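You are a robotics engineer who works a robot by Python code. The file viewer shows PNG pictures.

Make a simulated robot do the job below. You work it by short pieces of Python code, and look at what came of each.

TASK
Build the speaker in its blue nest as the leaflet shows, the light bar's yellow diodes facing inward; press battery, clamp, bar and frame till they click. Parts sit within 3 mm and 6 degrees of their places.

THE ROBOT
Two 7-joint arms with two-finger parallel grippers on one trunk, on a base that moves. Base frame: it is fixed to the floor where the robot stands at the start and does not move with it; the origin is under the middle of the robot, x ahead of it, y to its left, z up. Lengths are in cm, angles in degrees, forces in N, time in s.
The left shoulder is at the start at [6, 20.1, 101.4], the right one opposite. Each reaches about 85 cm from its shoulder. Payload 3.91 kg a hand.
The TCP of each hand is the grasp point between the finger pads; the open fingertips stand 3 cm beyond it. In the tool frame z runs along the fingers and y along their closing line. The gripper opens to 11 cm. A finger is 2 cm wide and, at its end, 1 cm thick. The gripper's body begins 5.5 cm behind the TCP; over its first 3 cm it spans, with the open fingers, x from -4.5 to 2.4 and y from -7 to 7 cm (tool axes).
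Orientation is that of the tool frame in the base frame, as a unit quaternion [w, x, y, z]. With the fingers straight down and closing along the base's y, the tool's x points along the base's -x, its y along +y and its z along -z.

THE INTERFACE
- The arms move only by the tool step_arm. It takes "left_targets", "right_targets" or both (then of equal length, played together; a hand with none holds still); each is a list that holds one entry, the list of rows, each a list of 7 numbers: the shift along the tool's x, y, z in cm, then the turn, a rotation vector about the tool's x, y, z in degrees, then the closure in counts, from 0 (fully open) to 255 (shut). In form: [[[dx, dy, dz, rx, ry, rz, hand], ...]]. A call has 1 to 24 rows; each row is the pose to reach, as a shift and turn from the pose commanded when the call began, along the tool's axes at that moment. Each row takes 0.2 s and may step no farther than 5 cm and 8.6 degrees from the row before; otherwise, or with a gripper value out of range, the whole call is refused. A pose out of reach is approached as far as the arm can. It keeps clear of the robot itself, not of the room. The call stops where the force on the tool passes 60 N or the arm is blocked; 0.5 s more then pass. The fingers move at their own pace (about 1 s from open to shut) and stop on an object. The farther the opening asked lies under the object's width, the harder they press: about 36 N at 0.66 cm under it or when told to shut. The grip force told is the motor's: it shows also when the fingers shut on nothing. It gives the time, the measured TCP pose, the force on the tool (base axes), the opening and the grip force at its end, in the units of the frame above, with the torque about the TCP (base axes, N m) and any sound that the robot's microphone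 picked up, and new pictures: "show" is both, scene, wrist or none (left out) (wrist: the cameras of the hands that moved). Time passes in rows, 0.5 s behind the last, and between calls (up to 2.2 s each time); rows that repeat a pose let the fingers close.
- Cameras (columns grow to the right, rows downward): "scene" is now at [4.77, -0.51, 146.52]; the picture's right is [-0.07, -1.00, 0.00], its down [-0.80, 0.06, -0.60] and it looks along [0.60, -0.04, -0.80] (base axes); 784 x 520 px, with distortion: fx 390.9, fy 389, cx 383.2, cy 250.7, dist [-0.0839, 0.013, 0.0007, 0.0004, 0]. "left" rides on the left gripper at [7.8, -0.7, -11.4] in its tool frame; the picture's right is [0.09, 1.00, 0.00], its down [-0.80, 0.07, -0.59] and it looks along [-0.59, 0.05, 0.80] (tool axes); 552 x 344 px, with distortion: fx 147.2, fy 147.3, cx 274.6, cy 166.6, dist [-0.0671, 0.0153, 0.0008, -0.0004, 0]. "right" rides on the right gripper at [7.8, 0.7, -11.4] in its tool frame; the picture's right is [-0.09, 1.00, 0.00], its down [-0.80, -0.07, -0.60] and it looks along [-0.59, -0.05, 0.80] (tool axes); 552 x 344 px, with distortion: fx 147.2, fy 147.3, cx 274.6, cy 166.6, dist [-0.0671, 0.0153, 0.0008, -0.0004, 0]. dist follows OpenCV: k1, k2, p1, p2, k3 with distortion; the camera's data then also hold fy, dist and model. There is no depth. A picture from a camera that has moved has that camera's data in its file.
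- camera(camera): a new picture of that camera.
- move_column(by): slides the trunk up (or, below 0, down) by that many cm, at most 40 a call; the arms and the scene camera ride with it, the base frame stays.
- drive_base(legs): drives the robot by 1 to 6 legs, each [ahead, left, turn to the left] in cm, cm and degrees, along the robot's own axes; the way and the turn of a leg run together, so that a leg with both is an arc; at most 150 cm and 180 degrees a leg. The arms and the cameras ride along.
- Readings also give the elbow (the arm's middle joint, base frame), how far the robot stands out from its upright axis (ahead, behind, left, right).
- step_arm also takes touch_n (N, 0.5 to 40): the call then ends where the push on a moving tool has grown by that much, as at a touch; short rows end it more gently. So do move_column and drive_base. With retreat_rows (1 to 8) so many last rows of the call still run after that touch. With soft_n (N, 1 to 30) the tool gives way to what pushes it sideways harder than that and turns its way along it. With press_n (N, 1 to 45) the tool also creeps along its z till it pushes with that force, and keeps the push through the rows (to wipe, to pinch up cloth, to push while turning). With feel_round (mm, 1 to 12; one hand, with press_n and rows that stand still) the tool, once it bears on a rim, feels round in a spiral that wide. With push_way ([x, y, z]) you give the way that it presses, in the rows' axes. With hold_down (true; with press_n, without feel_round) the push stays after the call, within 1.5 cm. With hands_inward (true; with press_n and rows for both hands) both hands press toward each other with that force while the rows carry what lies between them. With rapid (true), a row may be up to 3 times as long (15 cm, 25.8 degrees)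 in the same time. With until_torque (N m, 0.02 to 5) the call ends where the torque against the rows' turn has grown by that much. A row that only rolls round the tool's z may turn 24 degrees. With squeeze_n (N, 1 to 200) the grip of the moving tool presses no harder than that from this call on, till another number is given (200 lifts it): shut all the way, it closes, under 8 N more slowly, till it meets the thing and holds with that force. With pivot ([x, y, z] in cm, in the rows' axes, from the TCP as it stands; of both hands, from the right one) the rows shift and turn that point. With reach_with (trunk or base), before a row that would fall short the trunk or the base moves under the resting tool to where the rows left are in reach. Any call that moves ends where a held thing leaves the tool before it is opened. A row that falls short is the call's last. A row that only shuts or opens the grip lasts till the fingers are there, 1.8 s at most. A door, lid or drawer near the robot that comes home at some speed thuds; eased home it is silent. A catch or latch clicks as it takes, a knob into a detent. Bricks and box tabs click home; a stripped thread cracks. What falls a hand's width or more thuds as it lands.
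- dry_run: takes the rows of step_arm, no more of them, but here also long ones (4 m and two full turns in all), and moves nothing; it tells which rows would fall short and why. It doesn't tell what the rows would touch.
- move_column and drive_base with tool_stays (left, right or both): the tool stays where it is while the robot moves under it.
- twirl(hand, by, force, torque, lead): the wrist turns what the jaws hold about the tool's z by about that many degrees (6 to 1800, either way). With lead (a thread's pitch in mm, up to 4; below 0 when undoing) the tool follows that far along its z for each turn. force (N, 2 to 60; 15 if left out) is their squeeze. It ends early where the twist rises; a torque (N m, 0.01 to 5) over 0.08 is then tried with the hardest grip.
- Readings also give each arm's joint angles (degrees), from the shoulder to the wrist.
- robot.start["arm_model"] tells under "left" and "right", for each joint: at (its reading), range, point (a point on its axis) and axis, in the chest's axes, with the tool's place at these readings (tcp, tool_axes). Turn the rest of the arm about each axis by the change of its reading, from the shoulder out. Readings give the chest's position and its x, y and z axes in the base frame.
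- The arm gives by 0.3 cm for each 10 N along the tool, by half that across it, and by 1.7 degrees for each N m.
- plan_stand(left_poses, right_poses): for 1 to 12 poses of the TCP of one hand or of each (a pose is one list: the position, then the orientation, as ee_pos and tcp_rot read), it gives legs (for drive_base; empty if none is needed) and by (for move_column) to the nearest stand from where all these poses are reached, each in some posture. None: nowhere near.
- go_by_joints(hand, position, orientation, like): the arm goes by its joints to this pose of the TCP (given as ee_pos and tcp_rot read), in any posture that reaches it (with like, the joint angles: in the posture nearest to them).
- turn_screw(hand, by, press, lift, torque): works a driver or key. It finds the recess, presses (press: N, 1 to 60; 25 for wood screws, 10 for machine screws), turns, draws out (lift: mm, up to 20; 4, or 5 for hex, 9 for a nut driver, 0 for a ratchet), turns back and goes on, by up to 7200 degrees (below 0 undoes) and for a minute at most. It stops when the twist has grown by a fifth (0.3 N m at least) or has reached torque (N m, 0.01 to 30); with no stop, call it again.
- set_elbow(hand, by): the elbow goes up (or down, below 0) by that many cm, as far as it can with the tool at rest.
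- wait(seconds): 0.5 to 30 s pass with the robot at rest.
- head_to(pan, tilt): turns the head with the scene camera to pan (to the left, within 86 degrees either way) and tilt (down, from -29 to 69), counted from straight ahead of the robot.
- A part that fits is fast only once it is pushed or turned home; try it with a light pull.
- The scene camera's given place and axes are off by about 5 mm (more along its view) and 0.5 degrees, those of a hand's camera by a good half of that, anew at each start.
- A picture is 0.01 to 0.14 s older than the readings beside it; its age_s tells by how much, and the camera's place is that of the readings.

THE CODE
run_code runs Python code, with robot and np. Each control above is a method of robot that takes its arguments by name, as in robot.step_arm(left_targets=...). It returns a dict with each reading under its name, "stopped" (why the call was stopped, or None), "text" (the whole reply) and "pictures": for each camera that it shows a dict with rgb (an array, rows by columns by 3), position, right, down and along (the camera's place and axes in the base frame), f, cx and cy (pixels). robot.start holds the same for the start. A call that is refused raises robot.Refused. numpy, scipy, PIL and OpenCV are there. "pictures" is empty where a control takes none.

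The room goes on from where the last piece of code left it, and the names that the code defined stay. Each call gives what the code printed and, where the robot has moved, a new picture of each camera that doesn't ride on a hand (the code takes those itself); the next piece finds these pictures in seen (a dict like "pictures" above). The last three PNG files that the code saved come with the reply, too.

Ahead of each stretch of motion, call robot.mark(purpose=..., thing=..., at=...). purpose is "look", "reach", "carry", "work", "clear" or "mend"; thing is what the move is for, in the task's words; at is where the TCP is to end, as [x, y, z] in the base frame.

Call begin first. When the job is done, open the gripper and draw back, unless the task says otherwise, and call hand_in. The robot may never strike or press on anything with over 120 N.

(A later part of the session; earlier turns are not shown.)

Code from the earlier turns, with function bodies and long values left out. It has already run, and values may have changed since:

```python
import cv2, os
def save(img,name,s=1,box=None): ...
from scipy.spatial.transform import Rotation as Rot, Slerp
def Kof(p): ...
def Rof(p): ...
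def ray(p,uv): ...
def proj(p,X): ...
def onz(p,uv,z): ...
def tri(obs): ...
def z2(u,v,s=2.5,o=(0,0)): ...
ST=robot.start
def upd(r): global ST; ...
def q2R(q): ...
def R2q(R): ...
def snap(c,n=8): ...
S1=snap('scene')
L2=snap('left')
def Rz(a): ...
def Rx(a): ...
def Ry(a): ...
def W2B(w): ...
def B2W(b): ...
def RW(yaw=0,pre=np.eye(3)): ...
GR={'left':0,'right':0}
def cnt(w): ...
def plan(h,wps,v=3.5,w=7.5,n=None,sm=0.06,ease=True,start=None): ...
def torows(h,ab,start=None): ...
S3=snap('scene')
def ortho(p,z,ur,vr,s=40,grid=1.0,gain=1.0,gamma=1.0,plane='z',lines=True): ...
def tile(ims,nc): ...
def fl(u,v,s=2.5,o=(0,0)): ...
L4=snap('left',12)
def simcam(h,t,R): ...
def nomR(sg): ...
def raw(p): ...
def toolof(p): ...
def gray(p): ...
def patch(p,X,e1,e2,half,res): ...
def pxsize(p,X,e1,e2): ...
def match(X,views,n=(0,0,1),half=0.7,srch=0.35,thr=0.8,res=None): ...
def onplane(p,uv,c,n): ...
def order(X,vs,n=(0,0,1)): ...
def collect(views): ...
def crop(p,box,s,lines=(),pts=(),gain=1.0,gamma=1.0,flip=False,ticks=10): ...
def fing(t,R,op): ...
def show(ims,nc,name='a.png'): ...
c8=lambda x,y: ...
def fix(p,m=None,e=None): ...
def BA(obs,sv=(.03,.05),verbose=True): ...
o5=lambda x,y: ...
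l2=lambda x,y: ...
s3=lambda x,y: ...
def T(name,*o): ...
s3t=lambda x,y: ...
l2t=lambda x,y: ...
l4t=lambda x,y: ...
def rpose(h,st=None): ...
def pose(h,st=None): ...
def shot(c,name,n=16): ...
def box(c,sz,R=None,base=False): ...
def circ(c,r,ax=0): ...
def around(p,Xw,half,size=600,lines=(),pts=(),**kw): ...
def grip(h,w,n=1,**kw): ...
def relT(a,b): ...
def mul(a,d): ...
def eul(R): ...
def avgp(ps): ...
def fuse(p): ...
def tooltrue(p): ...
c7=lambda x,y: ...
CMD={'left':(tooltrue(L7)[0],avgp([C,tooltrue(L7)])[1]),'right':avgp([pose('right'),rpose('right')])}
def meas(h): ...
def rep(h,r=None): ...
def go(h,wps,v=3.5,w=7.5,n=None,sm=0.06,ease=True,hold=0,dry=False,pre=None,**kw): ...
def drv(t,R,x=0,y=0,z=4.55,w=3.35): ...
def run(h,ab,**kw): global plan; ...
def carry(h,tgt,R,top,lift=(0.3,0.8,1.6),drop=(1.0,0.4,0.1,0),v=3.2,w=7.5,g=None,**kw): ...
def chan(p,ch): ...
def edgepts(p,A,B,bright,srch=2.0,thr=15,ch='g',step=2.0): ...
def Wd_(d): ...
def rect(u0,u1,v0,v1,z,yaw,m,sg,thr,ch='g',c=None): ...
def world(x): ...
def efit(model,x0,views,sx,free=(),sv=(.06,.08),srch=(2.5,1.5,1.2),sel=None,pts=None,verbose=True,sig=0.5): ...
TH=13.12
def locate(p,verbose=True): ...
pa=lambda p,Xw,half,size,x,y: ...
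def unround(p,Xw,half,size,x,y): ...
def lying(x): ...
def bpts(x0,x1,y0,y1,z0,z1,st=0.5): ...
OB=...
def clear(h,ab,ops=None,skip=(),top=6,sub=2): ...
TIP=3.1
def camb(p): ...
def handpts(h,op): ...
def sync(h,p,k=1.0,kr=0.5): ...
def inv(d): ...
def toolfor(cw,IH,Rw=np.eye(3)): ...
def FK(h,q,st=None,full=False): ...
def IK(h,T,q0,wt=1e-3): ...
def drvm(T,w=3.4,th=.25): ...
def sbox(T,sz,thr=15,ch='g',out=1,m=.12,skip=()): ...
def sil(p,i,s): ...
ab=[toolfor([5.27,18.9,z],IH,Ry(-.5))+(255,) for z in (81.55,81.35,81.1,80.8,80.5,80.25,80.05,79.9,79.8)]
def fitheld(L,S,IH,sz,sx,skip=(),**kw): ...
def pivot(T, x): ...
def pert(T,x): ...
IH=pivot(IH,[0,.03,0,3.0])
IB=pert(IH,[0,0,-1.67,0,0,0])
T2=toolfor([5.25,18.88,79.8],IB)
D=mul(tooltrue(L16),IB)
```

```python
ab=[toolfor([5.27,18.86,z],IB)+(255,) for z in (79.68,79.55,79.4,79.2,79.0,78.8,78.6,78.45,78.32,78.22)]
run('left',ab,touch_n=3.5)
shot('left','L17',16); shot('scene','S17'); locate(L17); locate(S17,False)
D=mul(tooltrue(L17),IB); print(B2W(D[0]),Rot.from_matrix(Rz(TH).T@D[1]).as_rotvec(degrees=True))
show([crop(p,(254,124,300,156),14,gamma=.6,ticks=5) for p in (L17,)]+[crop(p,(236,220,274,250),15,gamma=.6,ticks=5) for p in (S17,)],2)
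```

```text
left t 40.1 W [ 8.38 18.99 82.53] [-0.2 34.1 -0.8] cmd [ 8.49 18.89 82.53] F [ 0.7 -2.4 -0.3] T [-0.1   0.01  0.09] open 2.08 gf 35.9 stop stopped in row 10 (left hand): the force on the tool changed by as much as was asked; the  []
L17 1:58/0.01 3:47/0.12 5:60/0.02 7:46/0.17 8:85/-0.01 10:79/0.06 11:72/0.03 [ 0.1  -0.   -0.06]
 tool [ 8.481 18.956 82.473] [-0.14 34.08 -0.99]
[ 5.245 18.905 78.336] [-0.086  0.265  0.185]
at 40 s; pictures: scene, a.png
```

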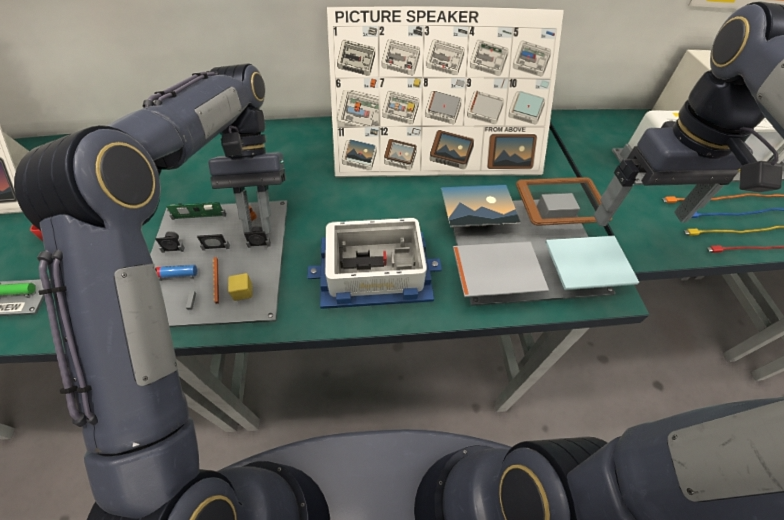

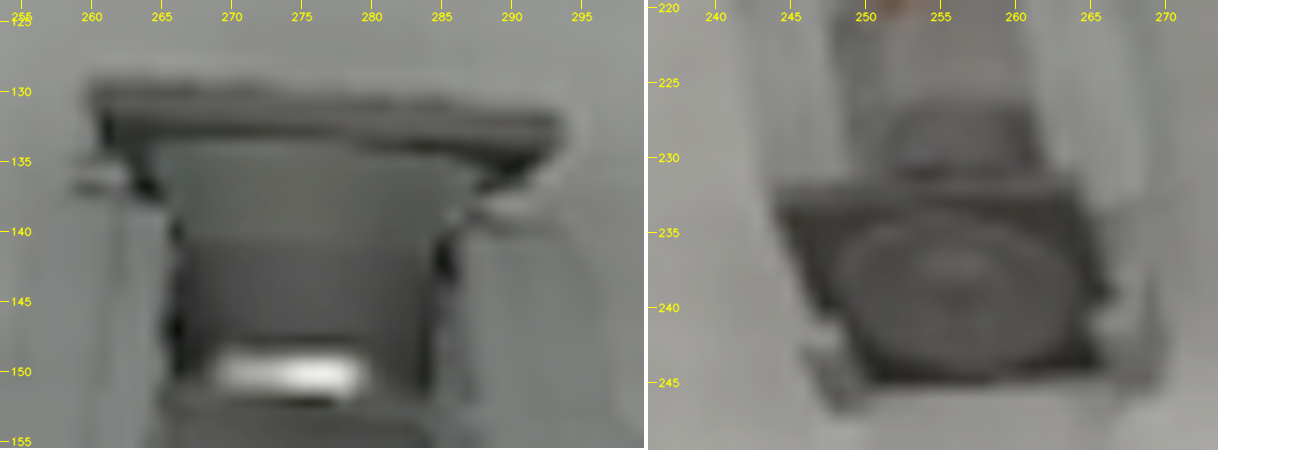

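```python
def tipplan(h,wps,**kw):
    s=kw.pop('start',CMD[h]); st=(s[0]+s[1][:,2]*TIP,s[1])
    return [(p-R[:,2]*TIP,R,g) for p,R,g in plan(h,wps,start=st,**kw)]
sync('left',L17,.7,.3)
THETA=33
Rg=RW(0,Rx(THETA)); print('fingers point',Rz(TH).T@Rg[:,2])
HA=np.array([5.27,18.9,80.0])
tipg=W2B(HA+[1.72,0,0])+Rg[:,2]*0.45
p0,R0_=CMD['left']; tip0=p0+R0_[:,2]*TIP
g=round(cnt(3.0))
ab=[(p0,R0_,g)]*2; GRs=GR['left']; GR['left']=g
ab+=tipplan('left',[(tip0-R0_[:,2]*1.3+[0,0,.5],Slerp([0,1],Rot.from_matrix([R0_,Rg]))(.1).as_matrix()),(tipg-Rg[:,2]*1.8,Rg,cnt(2.68))],v=1,w=7)
GR['left']=GRs
OB['flA']=[5.13,5.41,17.2,20.6,70,81.7]; OB['postR'][5]=OB['postL'][5]=79.6
run('left',ab,dry=True); clear('left',ab); clear('left',[(tipg-Rg[:,2]*TIP,Rg,cnt(2.58))],sub=0)
robot.mark(purpose='mend',thing='first speaker driver',at=(tipg-Rg[:,2]*TIP).tolist())
run('left',ab)
shot('left','L18',16); shot('scene','S18'); locate(L18); locate(S18,False)
H0=(W2B(HA),Rz(TH))
x=efit(lambda x: sbox(pert(H0,x),(.27,3.35,3.35)),np.zeros(6),[L18,S18],[.05,.05,.03,.3,2,1],sel=sil)
show([around(p,HA,3.2,700,drvm(pert(H0,x),3.35,.27),gamma=.6) for p in (S18,L18)],2)
print(ST['left_joint angles'])
```

```text
fingers point [-0.     0.545 -0.839]
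every row is in reach
clear 12 [(0.47, 1, 'f-', 'flA'), (0.48, 1, 'f+', 'flA'), (0.65, 11, 'f-', 'postR'), (0.8, 0, 'f+', 'postL'), (0.89, 0, 'f+', 'clamp'), (0.96, 1, 'f+', 'tray')]
clear 1 [(0.05, 0, 'f-', 'tray'), (0.19, 0, 'f-', 'postR'), (0.36, 0, 'f-', 'table'), (0.53, 0, 'f+', 'flA'), (0.53, 0, 'f-', 'flA'), (0.76, 0, 'f+', 'postL')]
left t 43.3 W [ 6.87 16.47 83.93] [-0.  -0.1 33. ] cmd [ 6.99 16.48 83.73] F [-0.5 -0.9  0.3] T [ 0.02 -0.   -0.01] open 2.71 gf 0.2 stop  []
L18 1:36/-0.19 3:63/-0.00 5:47/-0.11 7:81/-0.02 9:7/-0.21 10:69/-0.12 11:59/-0.06 [-0.06 -0.11 -0.07]
 tool [ 6.805 16.373 83.872] [ 0.02 -0.1  33.08]
x [-0.017  0.028  0.012  0.016  0.98   0.046] 
sd [0.019 0.025 0.026 0.295 0.56  0.627]
L18 4:10/-0.14 7:7/-0.03 9:8/-0.09 10:2/-0.04 
S18 4:9/0.25 7:5/-0.13 9:4/0.02 10:5/0.07 
[-33.3, 40.5, -11.2, 84.7, -40.5, 83.4, 38.8]
at 43 s; pictures: scene, a.png
```

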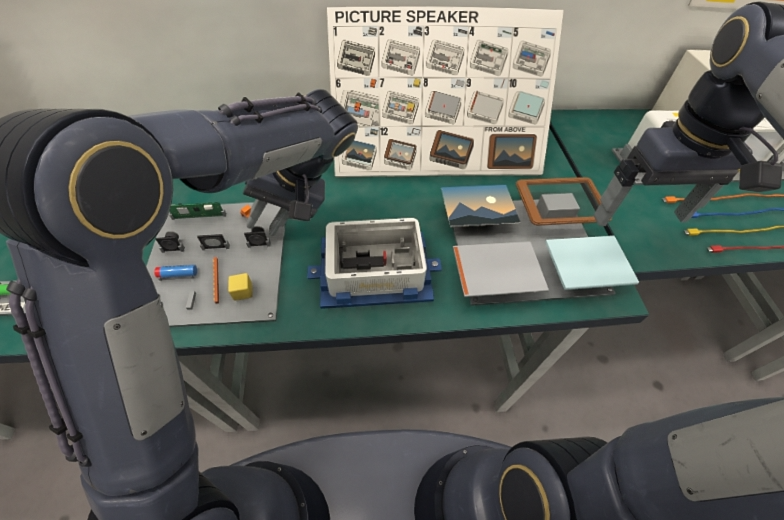

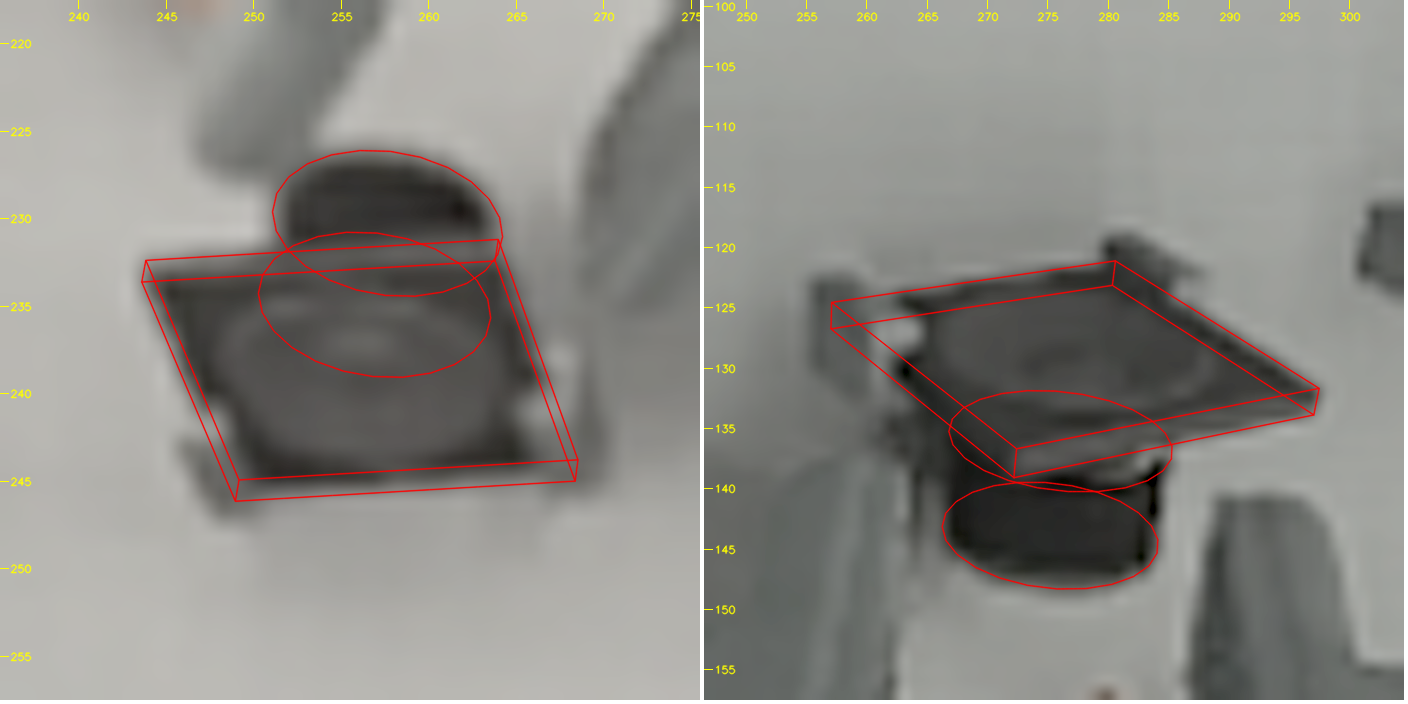

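```python
HD=pert(H0,x); sync('left',L18,.8,.3)
tipg=HD[0]+Wd_([1.75,0,-.02])+Rg[:,2]*0.5
run('left',tipplan('left',[(tipg,Rg)],v=.55),touch_n=3)
shot('left','L19',12); locate(L19)
rel=relT(tooltrue(L19),HD); print(rel[0],'overlap',TIP-rel[0][2])
if TIP-rel[0][2]>0.36:
    grip('left',0); shot('left','L19',12); locate(L19); IH=relT(tooltrue(L19),HD); print(IH[0])
show([around(p,HA,3.2,600,drvm(HD,3.35,.27),gamma=.6) for p in (L19,)],2)
```

```text
left t 45.2 W [ 7.01 17.65 82.43] [-0.  -0.  33.1] cmd [ 6.99 17.43 82.29] F [0.3 1.9 1.7] T [0.01 0.02 0.02] open 2.67 gf 0.0 stop stopped in row 6 (left hand): the force on the tool changed by as much as was asked; the c []
L19 1:5/-0.41 3:16/-0.22 5:18/-0.06 7:50/-0.08 10:72/-0.08 11:63/-0.04 [ 0.03 -0.08 -0.1 ]
 tool [ 7.041 17.569 82.331] [ 0.02 -0.04 33.13]
[ 1.789 -0.129  2.683] overlap 0.4168251228150308
left t 46.2 W [ 7.   17.63 82.3 ] [-0.1 -0.1 33.2] cmd [ 6.99 17.43 82.29] F [1.3 0.7 2.3] T [ 0.05  0.02 -0.04] open 2.12 gf 36.1 stop  []
L19 1:6/-0.39 3:19/-0.15 5:19/-0.08 7:53/-0.08 9:2/-0.01 10:72/-0.05 11:64/-0.05 [ 0.05 -0.14 -0.01]
 tool [ 7.046 17.497 82.29 ] [-0.1  -0.04 33.25]
[ 1.794 -0.056  2.688]
at 46 s; pictures: scene, a.png
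```

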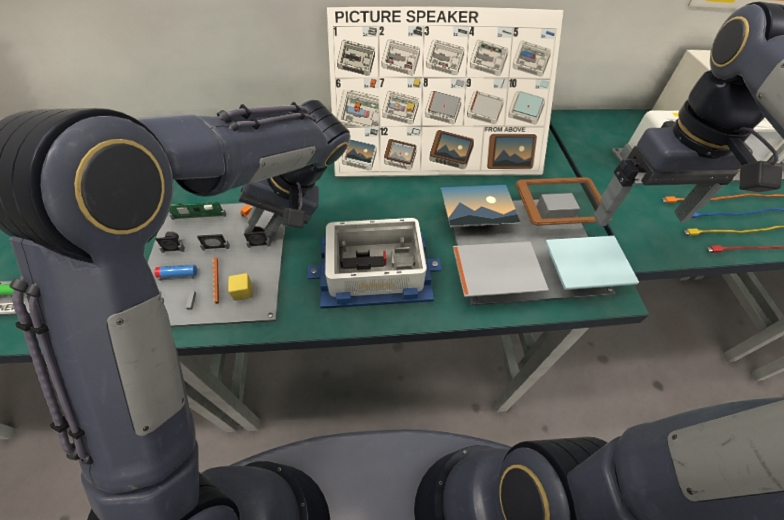

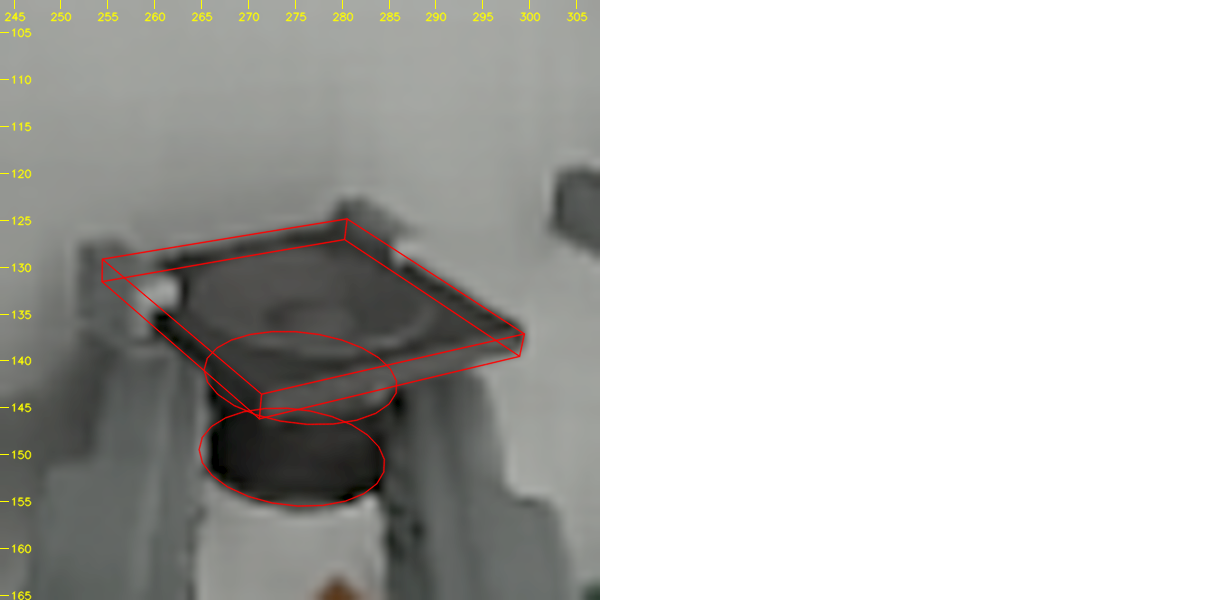

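```python
IH=(IH[0]*[1,0.3,1],IH[1]); IB=pert(IH,[0,0,-1.675,0,0,0])
robot.mark(purpose='carry',thing='first speaker driver',at=toolfor([-4.92,3.24,80.5],IB)[0].tolist())
sync('left',L19,.5,.3)
p0,R0_=CMD['left']
run('left',[(p0+[0,0,d],R0_,255) for d in (.2,.5,.9,1.4,2.0)])
shot('left','L20',12)
def shiftof(a,b,bx):
    A=gray(a)[bx[1]:bx[3],bx[0]:bx[2]];B=gray(b)[bx[1]-4:bx[3]+4,bx[0]-4:bx[2]+4]
    A=cv2.resize(A,None,fx=8,fy=8,interpolation=cv2.INTER_CUBIC);B=cv2.resize(B,None,fx=8,fy=8,interpolation=cv2.INTER_CUBIC)
    C=cv2.matchTemplate(B,A,cv2.TM_CCOEFF_NORMED); _,mx,_,l=cv2.minMaxLoc(C); return (np.array(l)-32)/8,mx
sh=shiftof(L19,L20,(266,127,300,158)); print(sh)
if np.abs(sh[0]).max()<0.6 and ST['left_opening']>2.05:
    T2=toolfor([-4.75,3.15,83.3],IB)
    carry('left',B2W(T2[0]),T2[1],B2W(T2[0])[2]+2.4,lift=(.6,),drop=(1.6,.8,.25,0),v=2.5)
    shot('left','L21',24); shot('scene','S21'); locate(L21); locate(S21,False)
    print(shiftof(L20,L21,(266,133,292,158)))
    D=mul(tooltrue(L21),IH)
    show([around(p,B2W(D[0]),3.2,600,drvm(D,3.35,.27),gamma=.6) for p in (S21,L21)]+[around(L20,B2W(mul(tooltrue(L20),IH)[0]),3.2,600,drvm(mul(tooltrue(L20),IH),3.35,.27),gamma=.6)],3)
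```

```text
left t 47.6 W [ 6.91 17.48 84.36] [-0.  -0.  33.2] cmd [ 7.02 17.47 84.29] F [-0.5  0.2  0.2] T [-0.01 -0.02  0.  ] open 2.12 gf 36.3 stop  []
(array([0., 0.]), 0.9794855117797852)
left t 50.6 W [-3.22  1.7  87.23] [ 0.5 -0.9 33.3] cmd [-3.    1.69 87.26] F [ 0.3  0.4 -1.2] T [0.04 0.   0.  ] open 2.12 gf 36.1 stop  []
L21 0:67/-0.05 2:12/-0.06 3:15/-0.09 4:65/-0.04 6:9/-0.04 7:6/0.31 8:32/0.06 9:9/0.09 10:37/0.11 11:33/0.05 [ 0.03  0.01 -0.08]
 tool [-3.191  1.702 87.146] [ 0.45 -0.9  33.24]
(array([0.   , 0.125]), 0.8531755208969116)
at 51 s; pictures: scene, a.png
```

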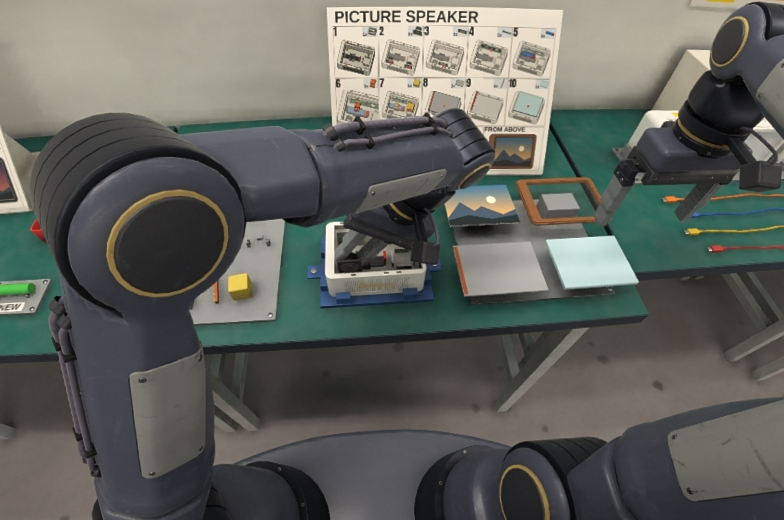

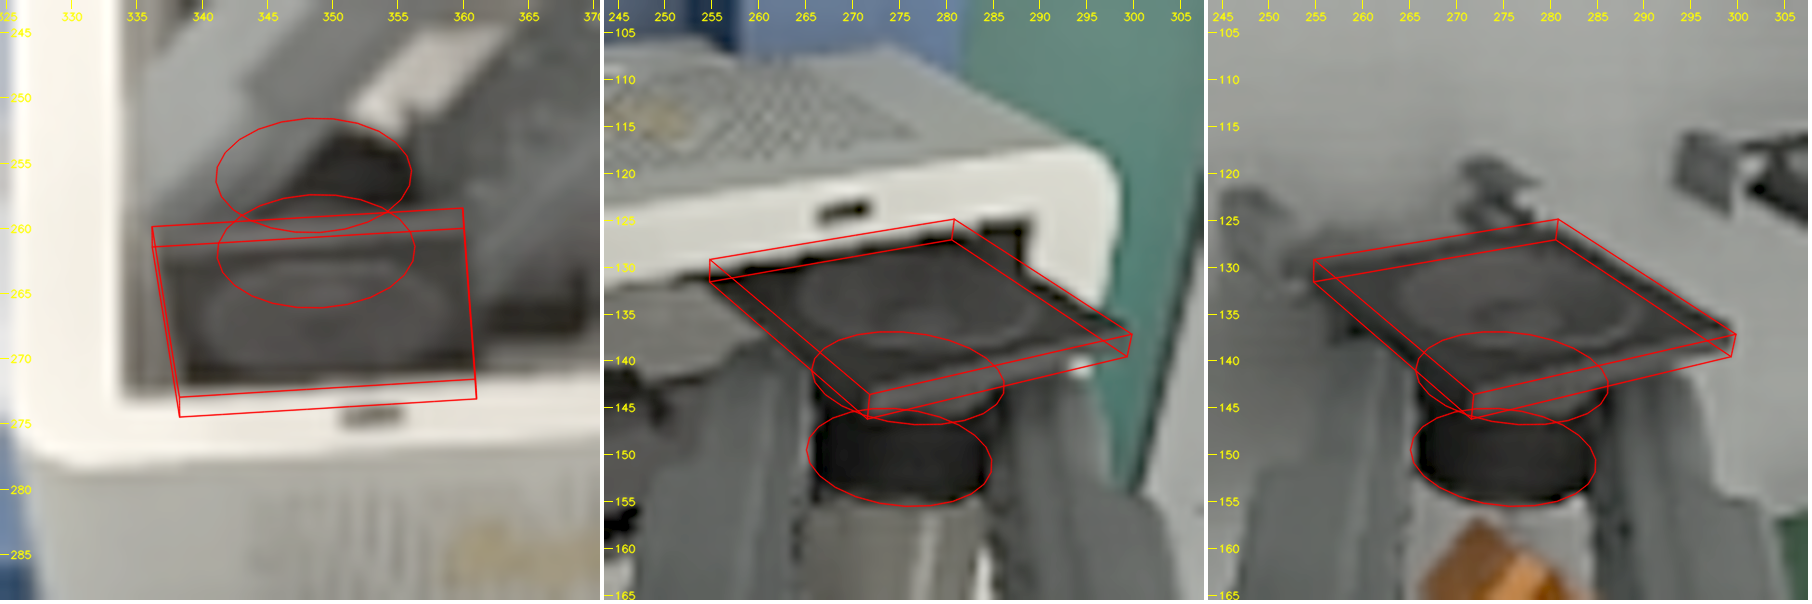

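```python
locate(L20,False)
TT=tooltrue(L20); x=efit(lambda x: sbox(pert(mul(TT,IH),x),(.27,3.35,3.35)),np.zeros(6),[L20],[.04,.03,.04,.4,.7,.5],sel=sil)
IH=pert(IH,x); IB=pert(IH,[0,0,-1.675,0,0,0])
NS=[30]
def where(h,I,n=12,vb=False):
    NS[0]+=1; p=shot(h,'%s%d'%(h[0].upper(),NS[0]),n); locate(p,vb); D=mul(tooltrue(p),I)
    print(p['name'],'part at',B2W(D[0]).round(3),Rot.from_matrix(Rz(TH).T@D[1]).as_rotvec(degrees=True).round(2)); return p,D
D=mul(tooltrue(L21),IB); print(B2W(D[0]))
sync('left',L21,.8,.3)
run('left',[toolfor([-4.9,3.22,z],IB)+(255,) for z in (83.0,82.7,82.4,82.2)],touch_n=3)
p,D=where('left',IB,vb=True)
```

```text
x [ 0.016 -0.004  0.001 -0.127 -0.748  0.182] 
sd [0.02  0.025 0.035 0.394 0.568 0.411]
L20 4:10/0.12 7:3/0.55 9:11/0.03 10:3/-0.01 
[-4.903  3.158 83.183]
left t 51.9 W [-3.14  1.88 86.18] [-0.3 -0.3 33.4] cmd [-3.14  1.75 86.14] F [ 0.4  0.1 -0.2] T [0.   0.01 0.02] open 2.12 gf 36.5 stop  []
L31 0:71/-0.01 2:8/-0.04 3:3/-0.27 4:64/-0.04 6:5/-0.14 7:12/0.25 8:32/0.08 9:7/-0.02 10:40/0.13 11:31/0.05 [ 0.05 -0.09 -0.01]
 tool [-3.088  1.783 86.176] [-0.3  -0.31 33.41]
L31 part at [-4.856  3.26  82.245] [ 0.05  0.12 -0.08]
at 52 s; pictures: scene
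```

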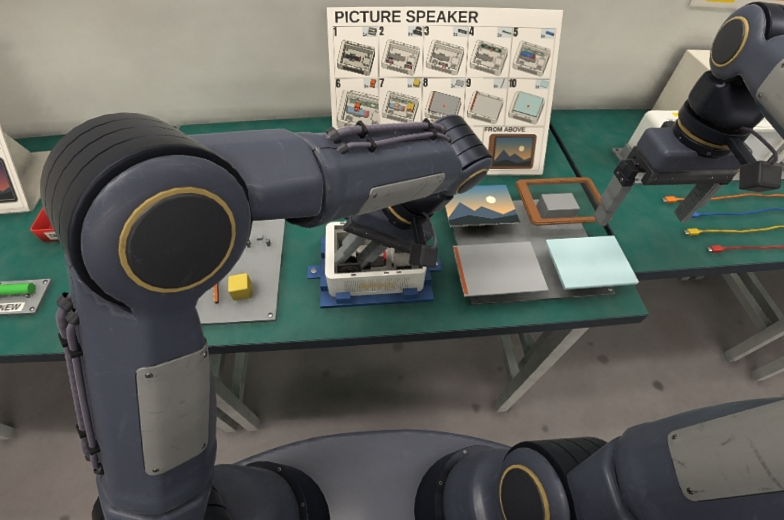

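```python
sync('left',p,.9,0)
ab=[toolfor([-4.95,3.23,z],IB)+(255,) for z in (82.12,81.98,81.82,81.62,81.4,81.15,80.9,80.7,80.5,80.3,80.1,79.9,79.7)]
clear('left',ab,ops=2.12)
run('left',ab,touch_n=3.5)
p,D=where('left',IB,vb=True)
D=mul(tooltrue(p),IH); shot('scene','S22'); locate(S22,False)
show([around(q,B2W(D[0]),3.2,600,drvm(D,3.35,.27)[:12],gamma=.6) for q in (S22,p)],3)
```

```text
clear 13 [(-0.09, 12, 'f+', 'ledL'), (0.11, 12, 'f-', 'nest'), (0.23, 12, 'f+', 'rimL'), (0.85, 11, 'f-', 'ledF'), (0.88, 12, 'f+', 'ledF'), (1.0, 12, 'body', 'rimF')]
left t 54.5 W [-3.22  1.77 84.57] [-0.3 -0.4 33.7] cmd [-3.19  1.76 84.57] F [ 0.4  2.2 -0.5] T [ 0.1  -0.02 -0.06] open 2.12 gf 36.7 stop stopped in row 10 (left hand): the force on the tool changed by as much as was asked; the  []
L32 0:77/-0.01 3:10/0.09 4:56/0.00 7:16/-0.08 8:31/0.03 9:3/0.18 10:45/-0.07 11:32/0.02 [ 0.08  0.   -0.08]
 tool [-3.131  1.748 84.474] [-0.33 -0.39 33.62]
L32 part at [-4.893  3.242 80.548] [ 0.27  0.07 -0.16]
at 55 s; pictures: scene, a.png
```

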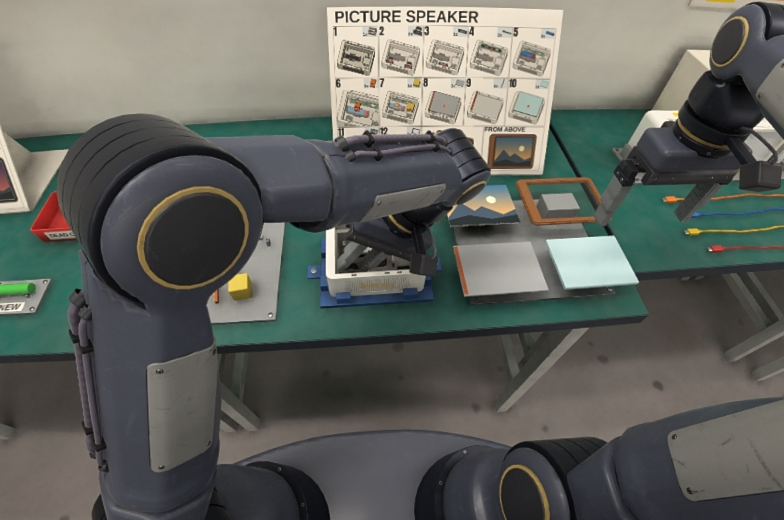

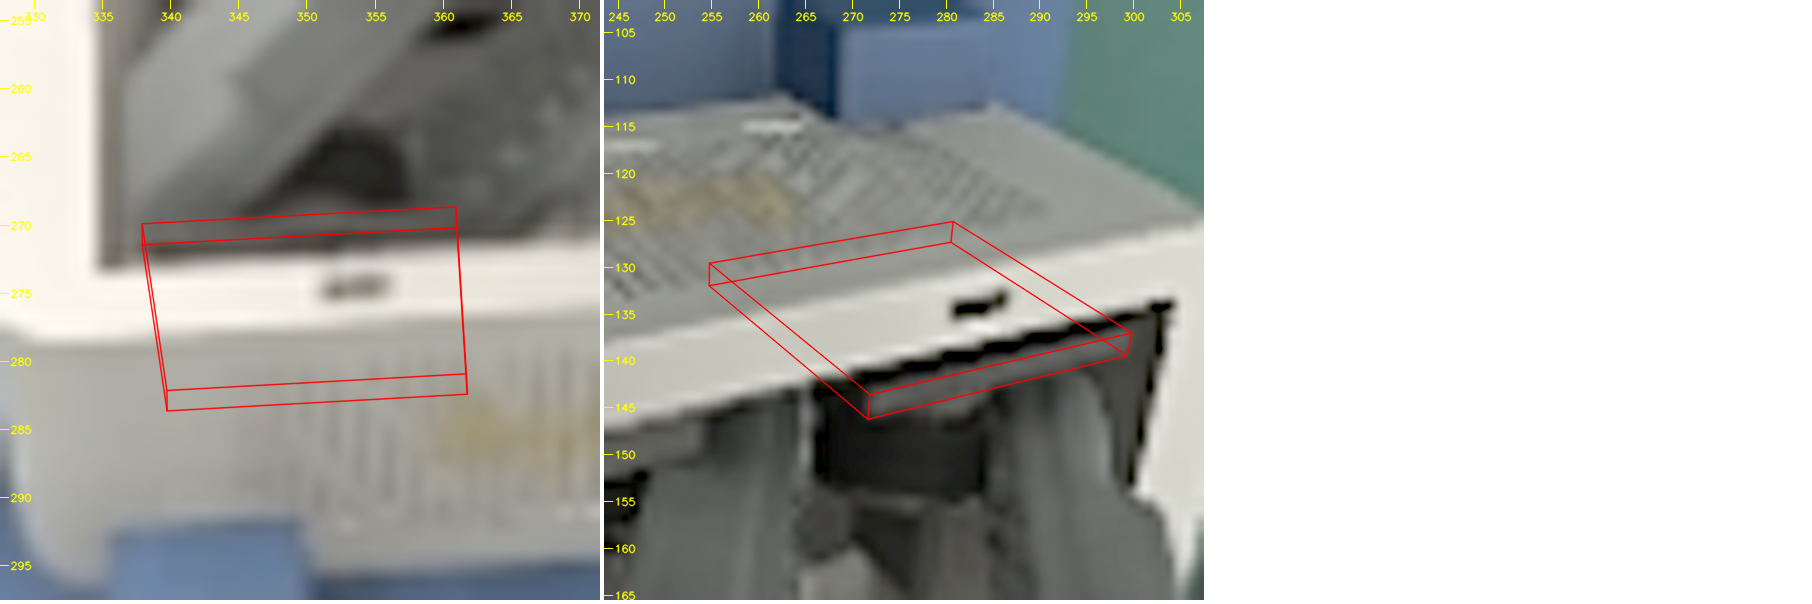

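```python
p0,R0_=CMD['left']; g=round(cnt(2.5))
robot.mark(purpose='clear',thing='first speaker driver',at=(p0+R0_@[0,-.2,-2.2]).tolist())
ab=[(p0+[0,0,.04],R0_,g)]*2+[(p0+[0,0,.04]+R0_@[0,y,z],R0_,g) for y,z in((-.08,-.15),(-.12,-.5),(-.15,-1.1),(-.1,-1.8),(0,-2.4))]
run('left',ab)
p,D=where('left',IB); shot('scene','S22'); locate(S22,False)
DL=(W2B([-4.92,3.24,80.72]),Rz(TH))
show([around(q,B2W(DL[0])+[1,0,2],3.2,600,drvm(DL,3.35,.27),gamma=.6) for q in (S22,p)],2)
```

```text
left t 56.7 W [-3.23  0.57 86.57] [-0.3 -0.4 33.8] cmd [-3.2   0.44 86.61] F [ 0.4 -0.6 -0.7] T [0. 0. 0.] open 2.5 gf 0.1 stop  []
L33 part at [-4.997  1.891 82.635] [ 0.32  0.09 -0.08]
at 57 s; pictures: scene, a.png
```

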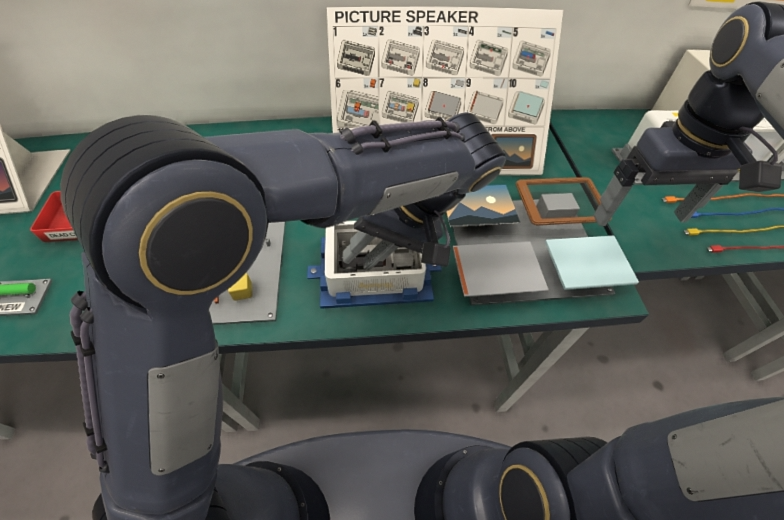

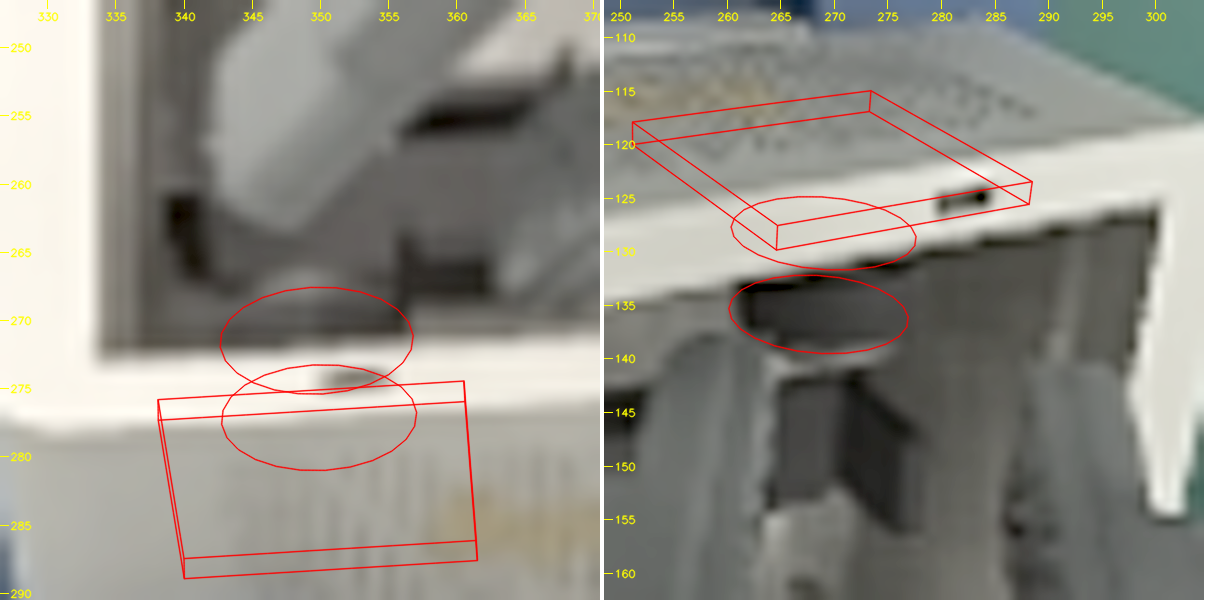

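```python
H0=(W2B([5.27,33.87,80.0]),Rz(TH))
x=efit(lambda x: sbox(pert(H0,x),(.27,3.35,3.35)),np.zeros(6),[L13,L14,L18,S10,S1],[.1,.2,.03,.3,2,1],sel=sil)
HD=pert(H0,x); print(B2W(HD[0]))
H1=(W2B([5.2,26.38,80.0]),Rz(TH))
x=efit(lambda x: sbox(pert(H1,x),x[6:9]),[0,0,0,0,0,0,.3,4.2,3.35],[L13,L14,L18,L2,L4,L6,L7,L11,S10,S1],[.2,.2,.1,.3,2,1,.1,.2,.2],sel=sil)
HR=pert(H1,x); RSZ=x[6:9]; print(B2W(HR[0]),RSZ)
show([around(q,B2W(HR[0]),3.2,450,box(HR[0],RSZ,HR[1],True),gamma=.6) for q in (L13,L18,L4,L11)],4)
Rg=RW(0,Rx(-THETA)); tipg=HD[0]+Wd_([1.75,0,-.02])+Rg[:,2]*0.5
sl=Slerp([0,1],Rot.from_matrix([CMD['left'][1],Rg]))
ab=tipplan('left',[(W2B([-2.8,2.5,87]),sl(.04).as_matrix()),(W2B([0,12,88]),sl(.3).as_matrix()),(tipg-Rg[:,2]*5+[0,0,1],sl(.97).as_matrix(),cnt(2.68)),(tipg-Rg[:,2]*1.8,Rg)],v=3.2)
OB.pop('flA',None)
run('left',ab,dry=True); clear('left',ab,skip=('drv2',))
```

```text
x [-0.008  0.007  0.014  0.026  0.318 -0.036] 
sd [0.012 0.029 0.025 0.295 0.526 0.4  ]
L13 5:8/-0.10 6:7/0.44 8:4/0.02 11:8/0.11 
L14 5:10/-0.11 6:1/1.08 8:6/0.24 11:5/-0.29 
L18 4:4/-0.08 7:3/0.24 9:5/-0.17 10:6/-0.04 
S10 4:8/0.17 7:9/0.78 9:7/0.14 10:3/-0.01 
S1 4:7/0.03 7:6/0.43 9:4/0.10 10:3/0.12 
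[ 5.262 33.877 80.014]
x [ 0.034  0.016  0.052 -0.015 -0.155 -0.095  0.295  4.15   3.333] 
sd [0.005 0.009 0.007 0.221 0.23  0.183 0.012 0.019 0.015]
L13 3:1/-0.16 5:14/-0.04 6:7/-0.07 8:2/0.15 11:4/-0.24 
L14 3:1/-0.03 5:17/0.03 6:9/-0.29 8:4/0.08 11:5/-0.05 
L18 4:8/-0.26 7:10/0.05 9:5/0.15 10:6/0.05 
L2 4:9/-0.25 7:10/0.21 9:3/0.04 10:3/-0.04 
L4 4:16/-0.05 7:20/0.01 9:8/-0.05 10:9/0.03 
L6 5:2/0.38 6:4/0.08 8:5/0.47 
L7 6:3/-0.28 8:3/0.34 
L11 4:28/0.00 7:27/-0.00 8:10/-0.07 9:5/-0.07 
S10 4:11/0.15 7:12/-0.02 9:6/0.27 10:5/0.01 
S1 4:9/-0.09 7:10/0.09 9:4/0.17 10:4/0.11 
[ 5.234 26.396 80.052] [0.295 4.15  3.333]
every row is in reach
clear 15 [(1.11, 0, 'f-', 'ledF'), (1.23, 0, 'f-', 'rimF'), (1.48, 14, 'f+', 'tray'), (1.79, 14, 'f+', 'table'), (1.85, 0, 'f+', 'rimF'), (2.28, 0, 'f+', 'rimL')]
at 57 s; pictures: scene, a.png
```

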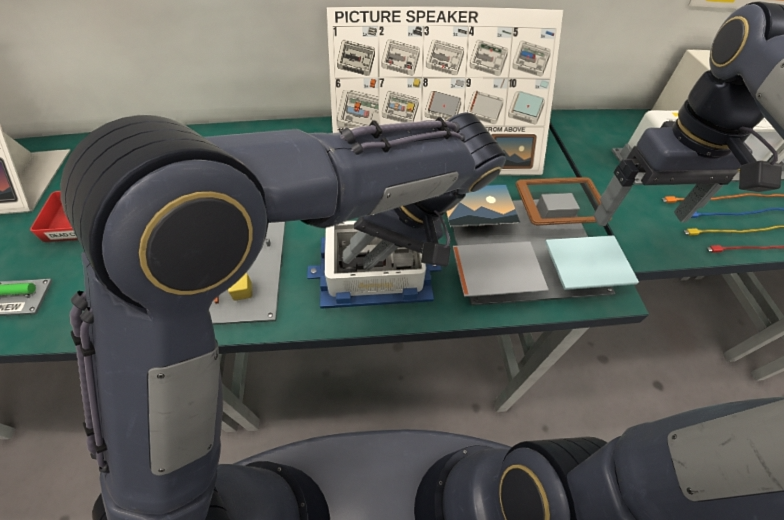

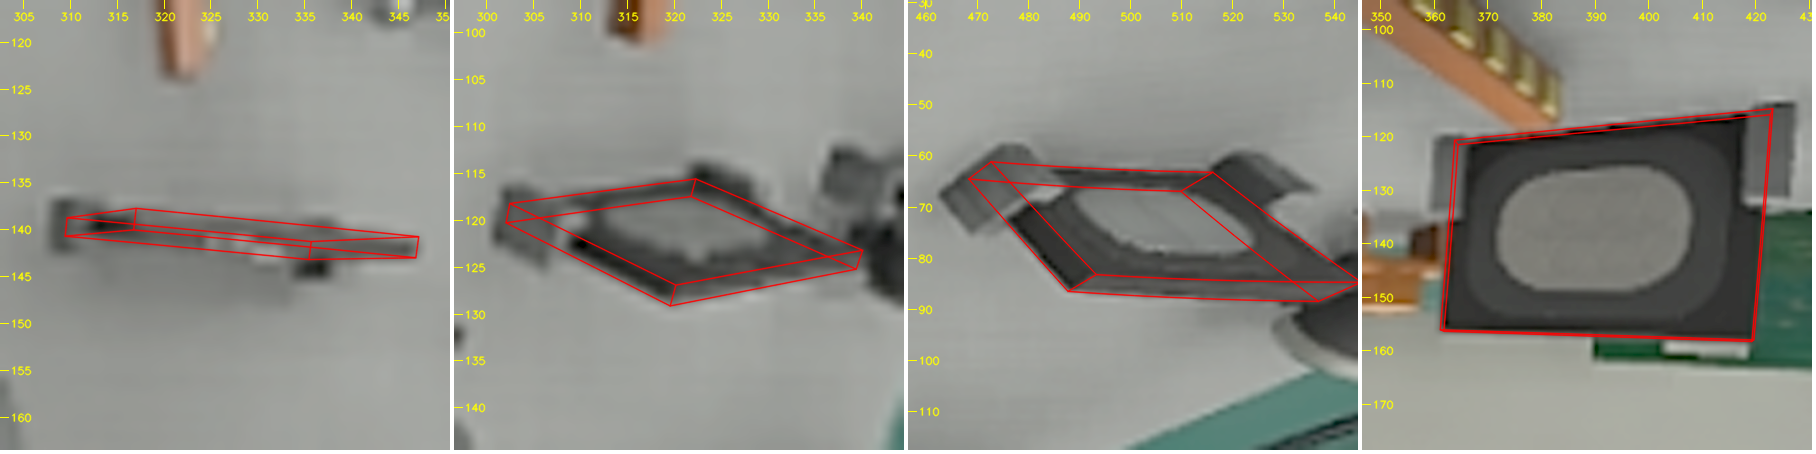

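```python
T('red',(S3,(104,233)),(L2,fl(487,432))); T('red2',(S3,(31,229)),(L2,fl(349,411)))
robot.mark(purpose='reach',thing='second speaker driver',at=(tipg-Rg[:,2]*TIP).tolist())
run('left',ab)
I0=(np.zeros(3),np.eye(3))
p,D=where('left',I0,vb=True); shot('scene','S23'); locate(S23,False)
x=efit(lambda x: sbox(pert(HD,x),(.27,3.35,3.35)),np.zeros(6),[p],[.08,.08,.03,.3,1,1],sel=sil)
show([around(q,B2W(HD[0]),3.2,600,drvm(pert(HD,x),3.35,.27),gamma=.6) for q in (S23,p)],2)
print(ST['left_joint angles'])
```

```text
red [ 8.78 45.9  80.07] [[4.1, -1.1], [2.9, -0.6]]
red2 [ 9.39 59.77 81.52] [[-0.0, -0.0], [-0.0, -0.0]]
left t 60.7 W [ 7.04 36.39 83.7 ] [ -0.1   0.  -33. ] cmd [ 7.01 36.27 83.68] F [0.7 0.1 0.2] T [-0.04  0.04  0.03] open 2.78 gf 0.1 stop  []
L34 0:13/-0.04 1:12/0.04 2:37/0.23 3:41/0.21 5:12/0.25 6:22/0.81 7:40/0.16 9:16/-0.06 10:52/0.08 11:71/-0.00 [-0.04  0.2  -0.05]
 tool [ 6.995 36.578 83.653] [ -0.04   0.07 -33.03]
L34 part at [ 6.995 36.578 83.653] [  -0.1  -172.52   51.16]
x [-0.018 -0.021  0.004 -0.022  0.876  0.052] 
sd [0.022 0.04  0.029 0.298 0.535 0.676]
L34 4:11/-0.04 7:6/-0.11 8:7/-0.06 11:3/-0.12 
[16.6, 29.2, -11.4, 74.4, 17.2, 83.0, -29.8]
at 61 s; pictures: scene, a.png
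```

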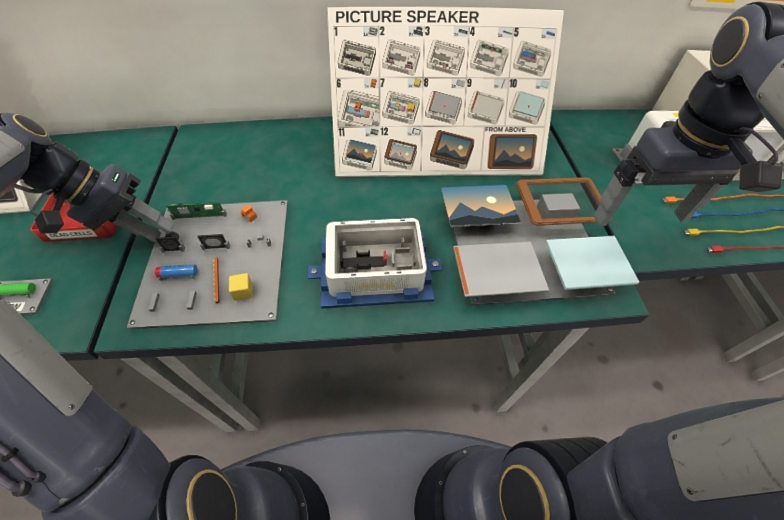

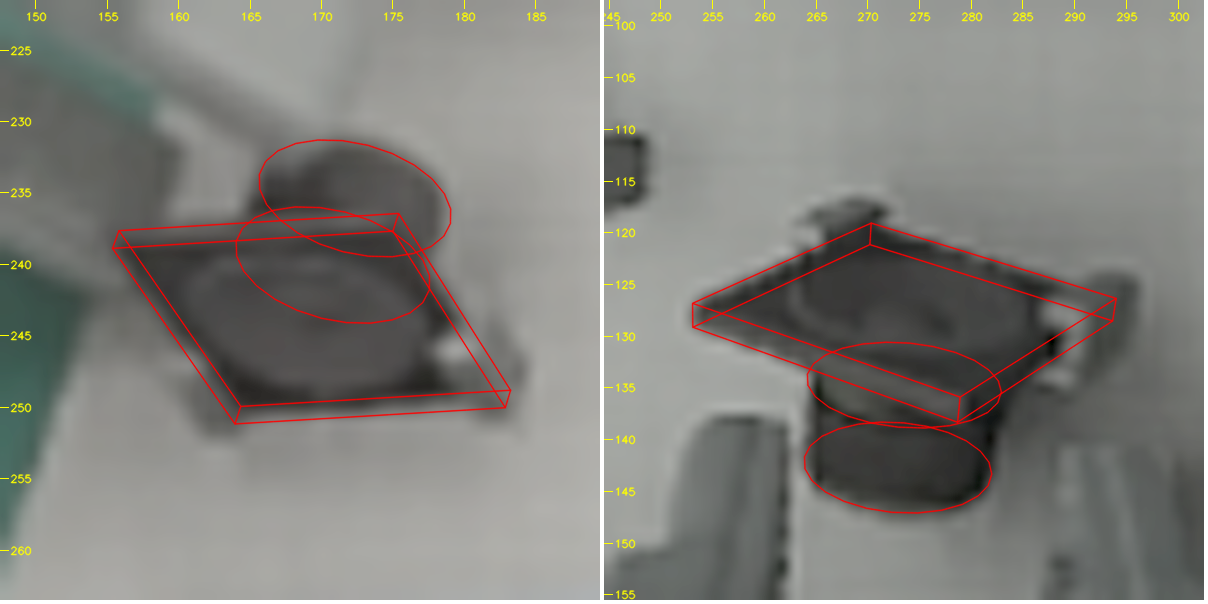

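```python
HD=pert(HD,x); sync('left',p,.85,.3)
tipg=HD[0]+Wd_([1.75,0,0])+Rg[:,2]*0.47
run('left',tipplan('left',[(tipg-Rg[:,2]*1.2,Rg),(tipg,Rg)],v=.55),touch_n=3)
p,D=where('left',I0)
rel=relT(tooltrue(p),HD); print(rel[0],'overlap',TIP-rel[0][2])
if TIP-rel[0][2]>0.36:
    grip('left',0); p,D=where('left',I0); IH=relT(tooltrue(p),HD); print(IH[0]); pg=p
show([around(q,B2W(HD[0]),3.2,500,drvm(HD,3.35,.27),gamma=.6) for q in (p,)],2)
```

```text
left t 62.7 W [ 7.05 35.12 82.41] [ -0.    0.1 -32.9] cmd [ 6.99 35.32 82.28] F [-1.1  0.1  1. ] T [-0.02  0.04  0.  ] open 2.75 gf 0.1 stop stopped in row 6 (left hand): the force on the tool changed by as much as was asked; the c []
L35 part at [ 7.019 35.242 82.384] [  -0.13 -172.44   51.09]
[1.767 0.125 2.746] overlap 0.35445563631048227
at 63 s; pictures: scene, a.png
```

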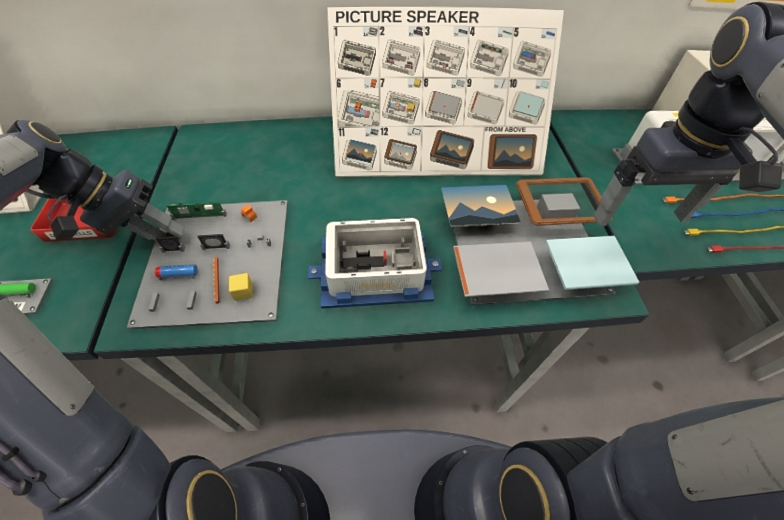

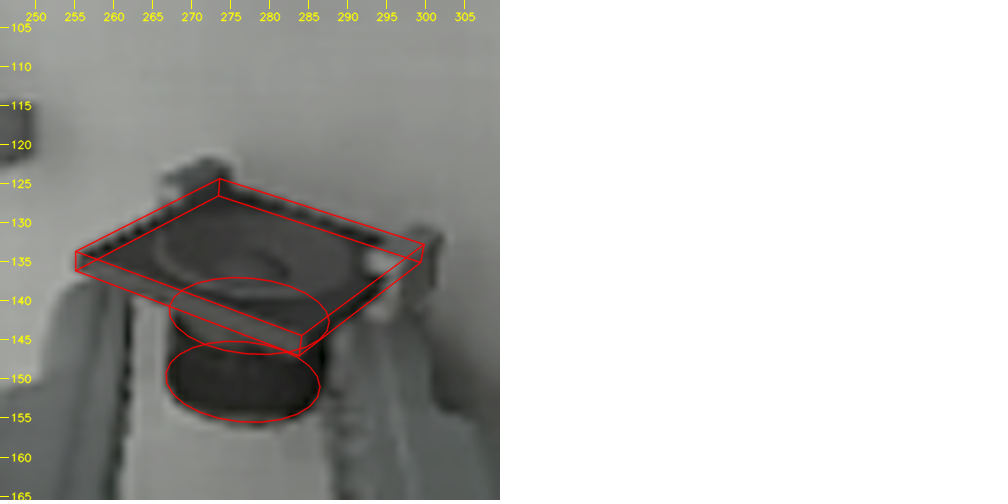

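```python
p0,R0_=CMD['left']
run('left',[(p0+R0_@[0,.04,.08],R0_,GR['left']),(p0+R0_@[0,.06,.08],R0_,255),(p0+R0_@[0,.06,.08],R0_,255)])
p,D=where('left',I0); IH=relT(tooltrue(p),HD); print(IH[0]); pg=p
IH=(IH[0]*[1,0.3,1],IH[1]); IB=pert(IH,[0,0,-1.675,0,0,0])
robot.mark(purpose='carry',thing='second speaker driver',at=toolfor([-4.92,-5.27,80.5],IB)[0].tolist())
sync('left',p,.5,.3); p0,R0_=CMD['left']
if ST['left_opening']>2.05:
    run('left',[(p0+[0,0,d],R0_,255) for d in (.2,.5,.9,1.4,2.0)])
    p,D=where('left',IB); sh=shiftof(pg,p,(256,127,290,158)); print(sh)
    TT=tooltrue(p); x=efit(lambda x: sbox(pert(mul(TT,IH),x),(.27,3.35,3.35)),np.zeros(6),[p],[.04,.03,.04,.4,.7,.5],sel=sil)
    IH=pert(IH,x); IB=pert(IH,[0,0,-1.675,0,0,0])
    if np.abs(sh[0]).max()<0.6 and ST['left_opening']>2.05:
        T2=toolfor([-4.7,-5.1,83.3],IB)
        carry('left',B2W(T2[0]),T2[1],B2W(T2[0])[2]+2.4,lift=(.6,),drop=(1.6,.8,.25,0),v=3)
        p,D=where('left',IB,vb=True); print(shiftof(pg,p,(262,133,290,158)))
```

```text
left t 63.8 W [ 7.06 35.11 82.19] [ -0.    0.2 -33. ] cmd [ 6.99 35.33 82.18] F [0.5 0.6 2. ] T [-0.09  0.03  0.  ] open 2.09 gf 36.5 stop  []
L36 part at [ 7.043 35.276 82.3  ] [  -0.09 -172.35   51.28]
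[1.79  0.058 2.694]
left t 65.3 W [ 6.99 35.08 84.3 ] [ -0.    0.1 -32.9] cmd [ 7.02 35.3  84.24] F [-0.  -0.2 -0.1] T [0.03 0.02 0.02] open 2.09 gf 35.6 stop  []
L37 part at [ 5.138 33.744 80.324] [0.2  1.15 0.01]
(array([0., 0.]), 0.9853922724723816)
x [ 0.008 -0.001  0.011  0.087 -0.397 -0.383] 
sd [0.02  0.023 0.033 0.388 0.495 0.421]
L37 4:10/0.29 7:3/-0.02 8:10/-0.04 11:5/-0.20 
left t 69.6 W [-2.98 -3.9  87.01] [  0.   -0.8 -33.1] cmd [-2.95 -3.63 87.25] F [ 0.3 -0.7 -0.3] T [-0.04 -0.02 -0.02] open 2.09 gf 35.3 stop  []
L38 0:68/-0.09 2:10/-0.24 3:12/-0.18 4:70/-0.06 6:4/0.27 7:6/-0.00 9:34/0.01 10:63/-0.02 [ 0.11 -0.01 -0.03]
 tool [-2.857 -3.895 86.973] [  0.14  -0.86 -33.13]
L38 part at [-4.598 -5.369 83.023] [ 0.1  -0.01  0.33]
(array([0.375, 0.125]), 0.847460925579071)
at 70 s; pictures: scene
```

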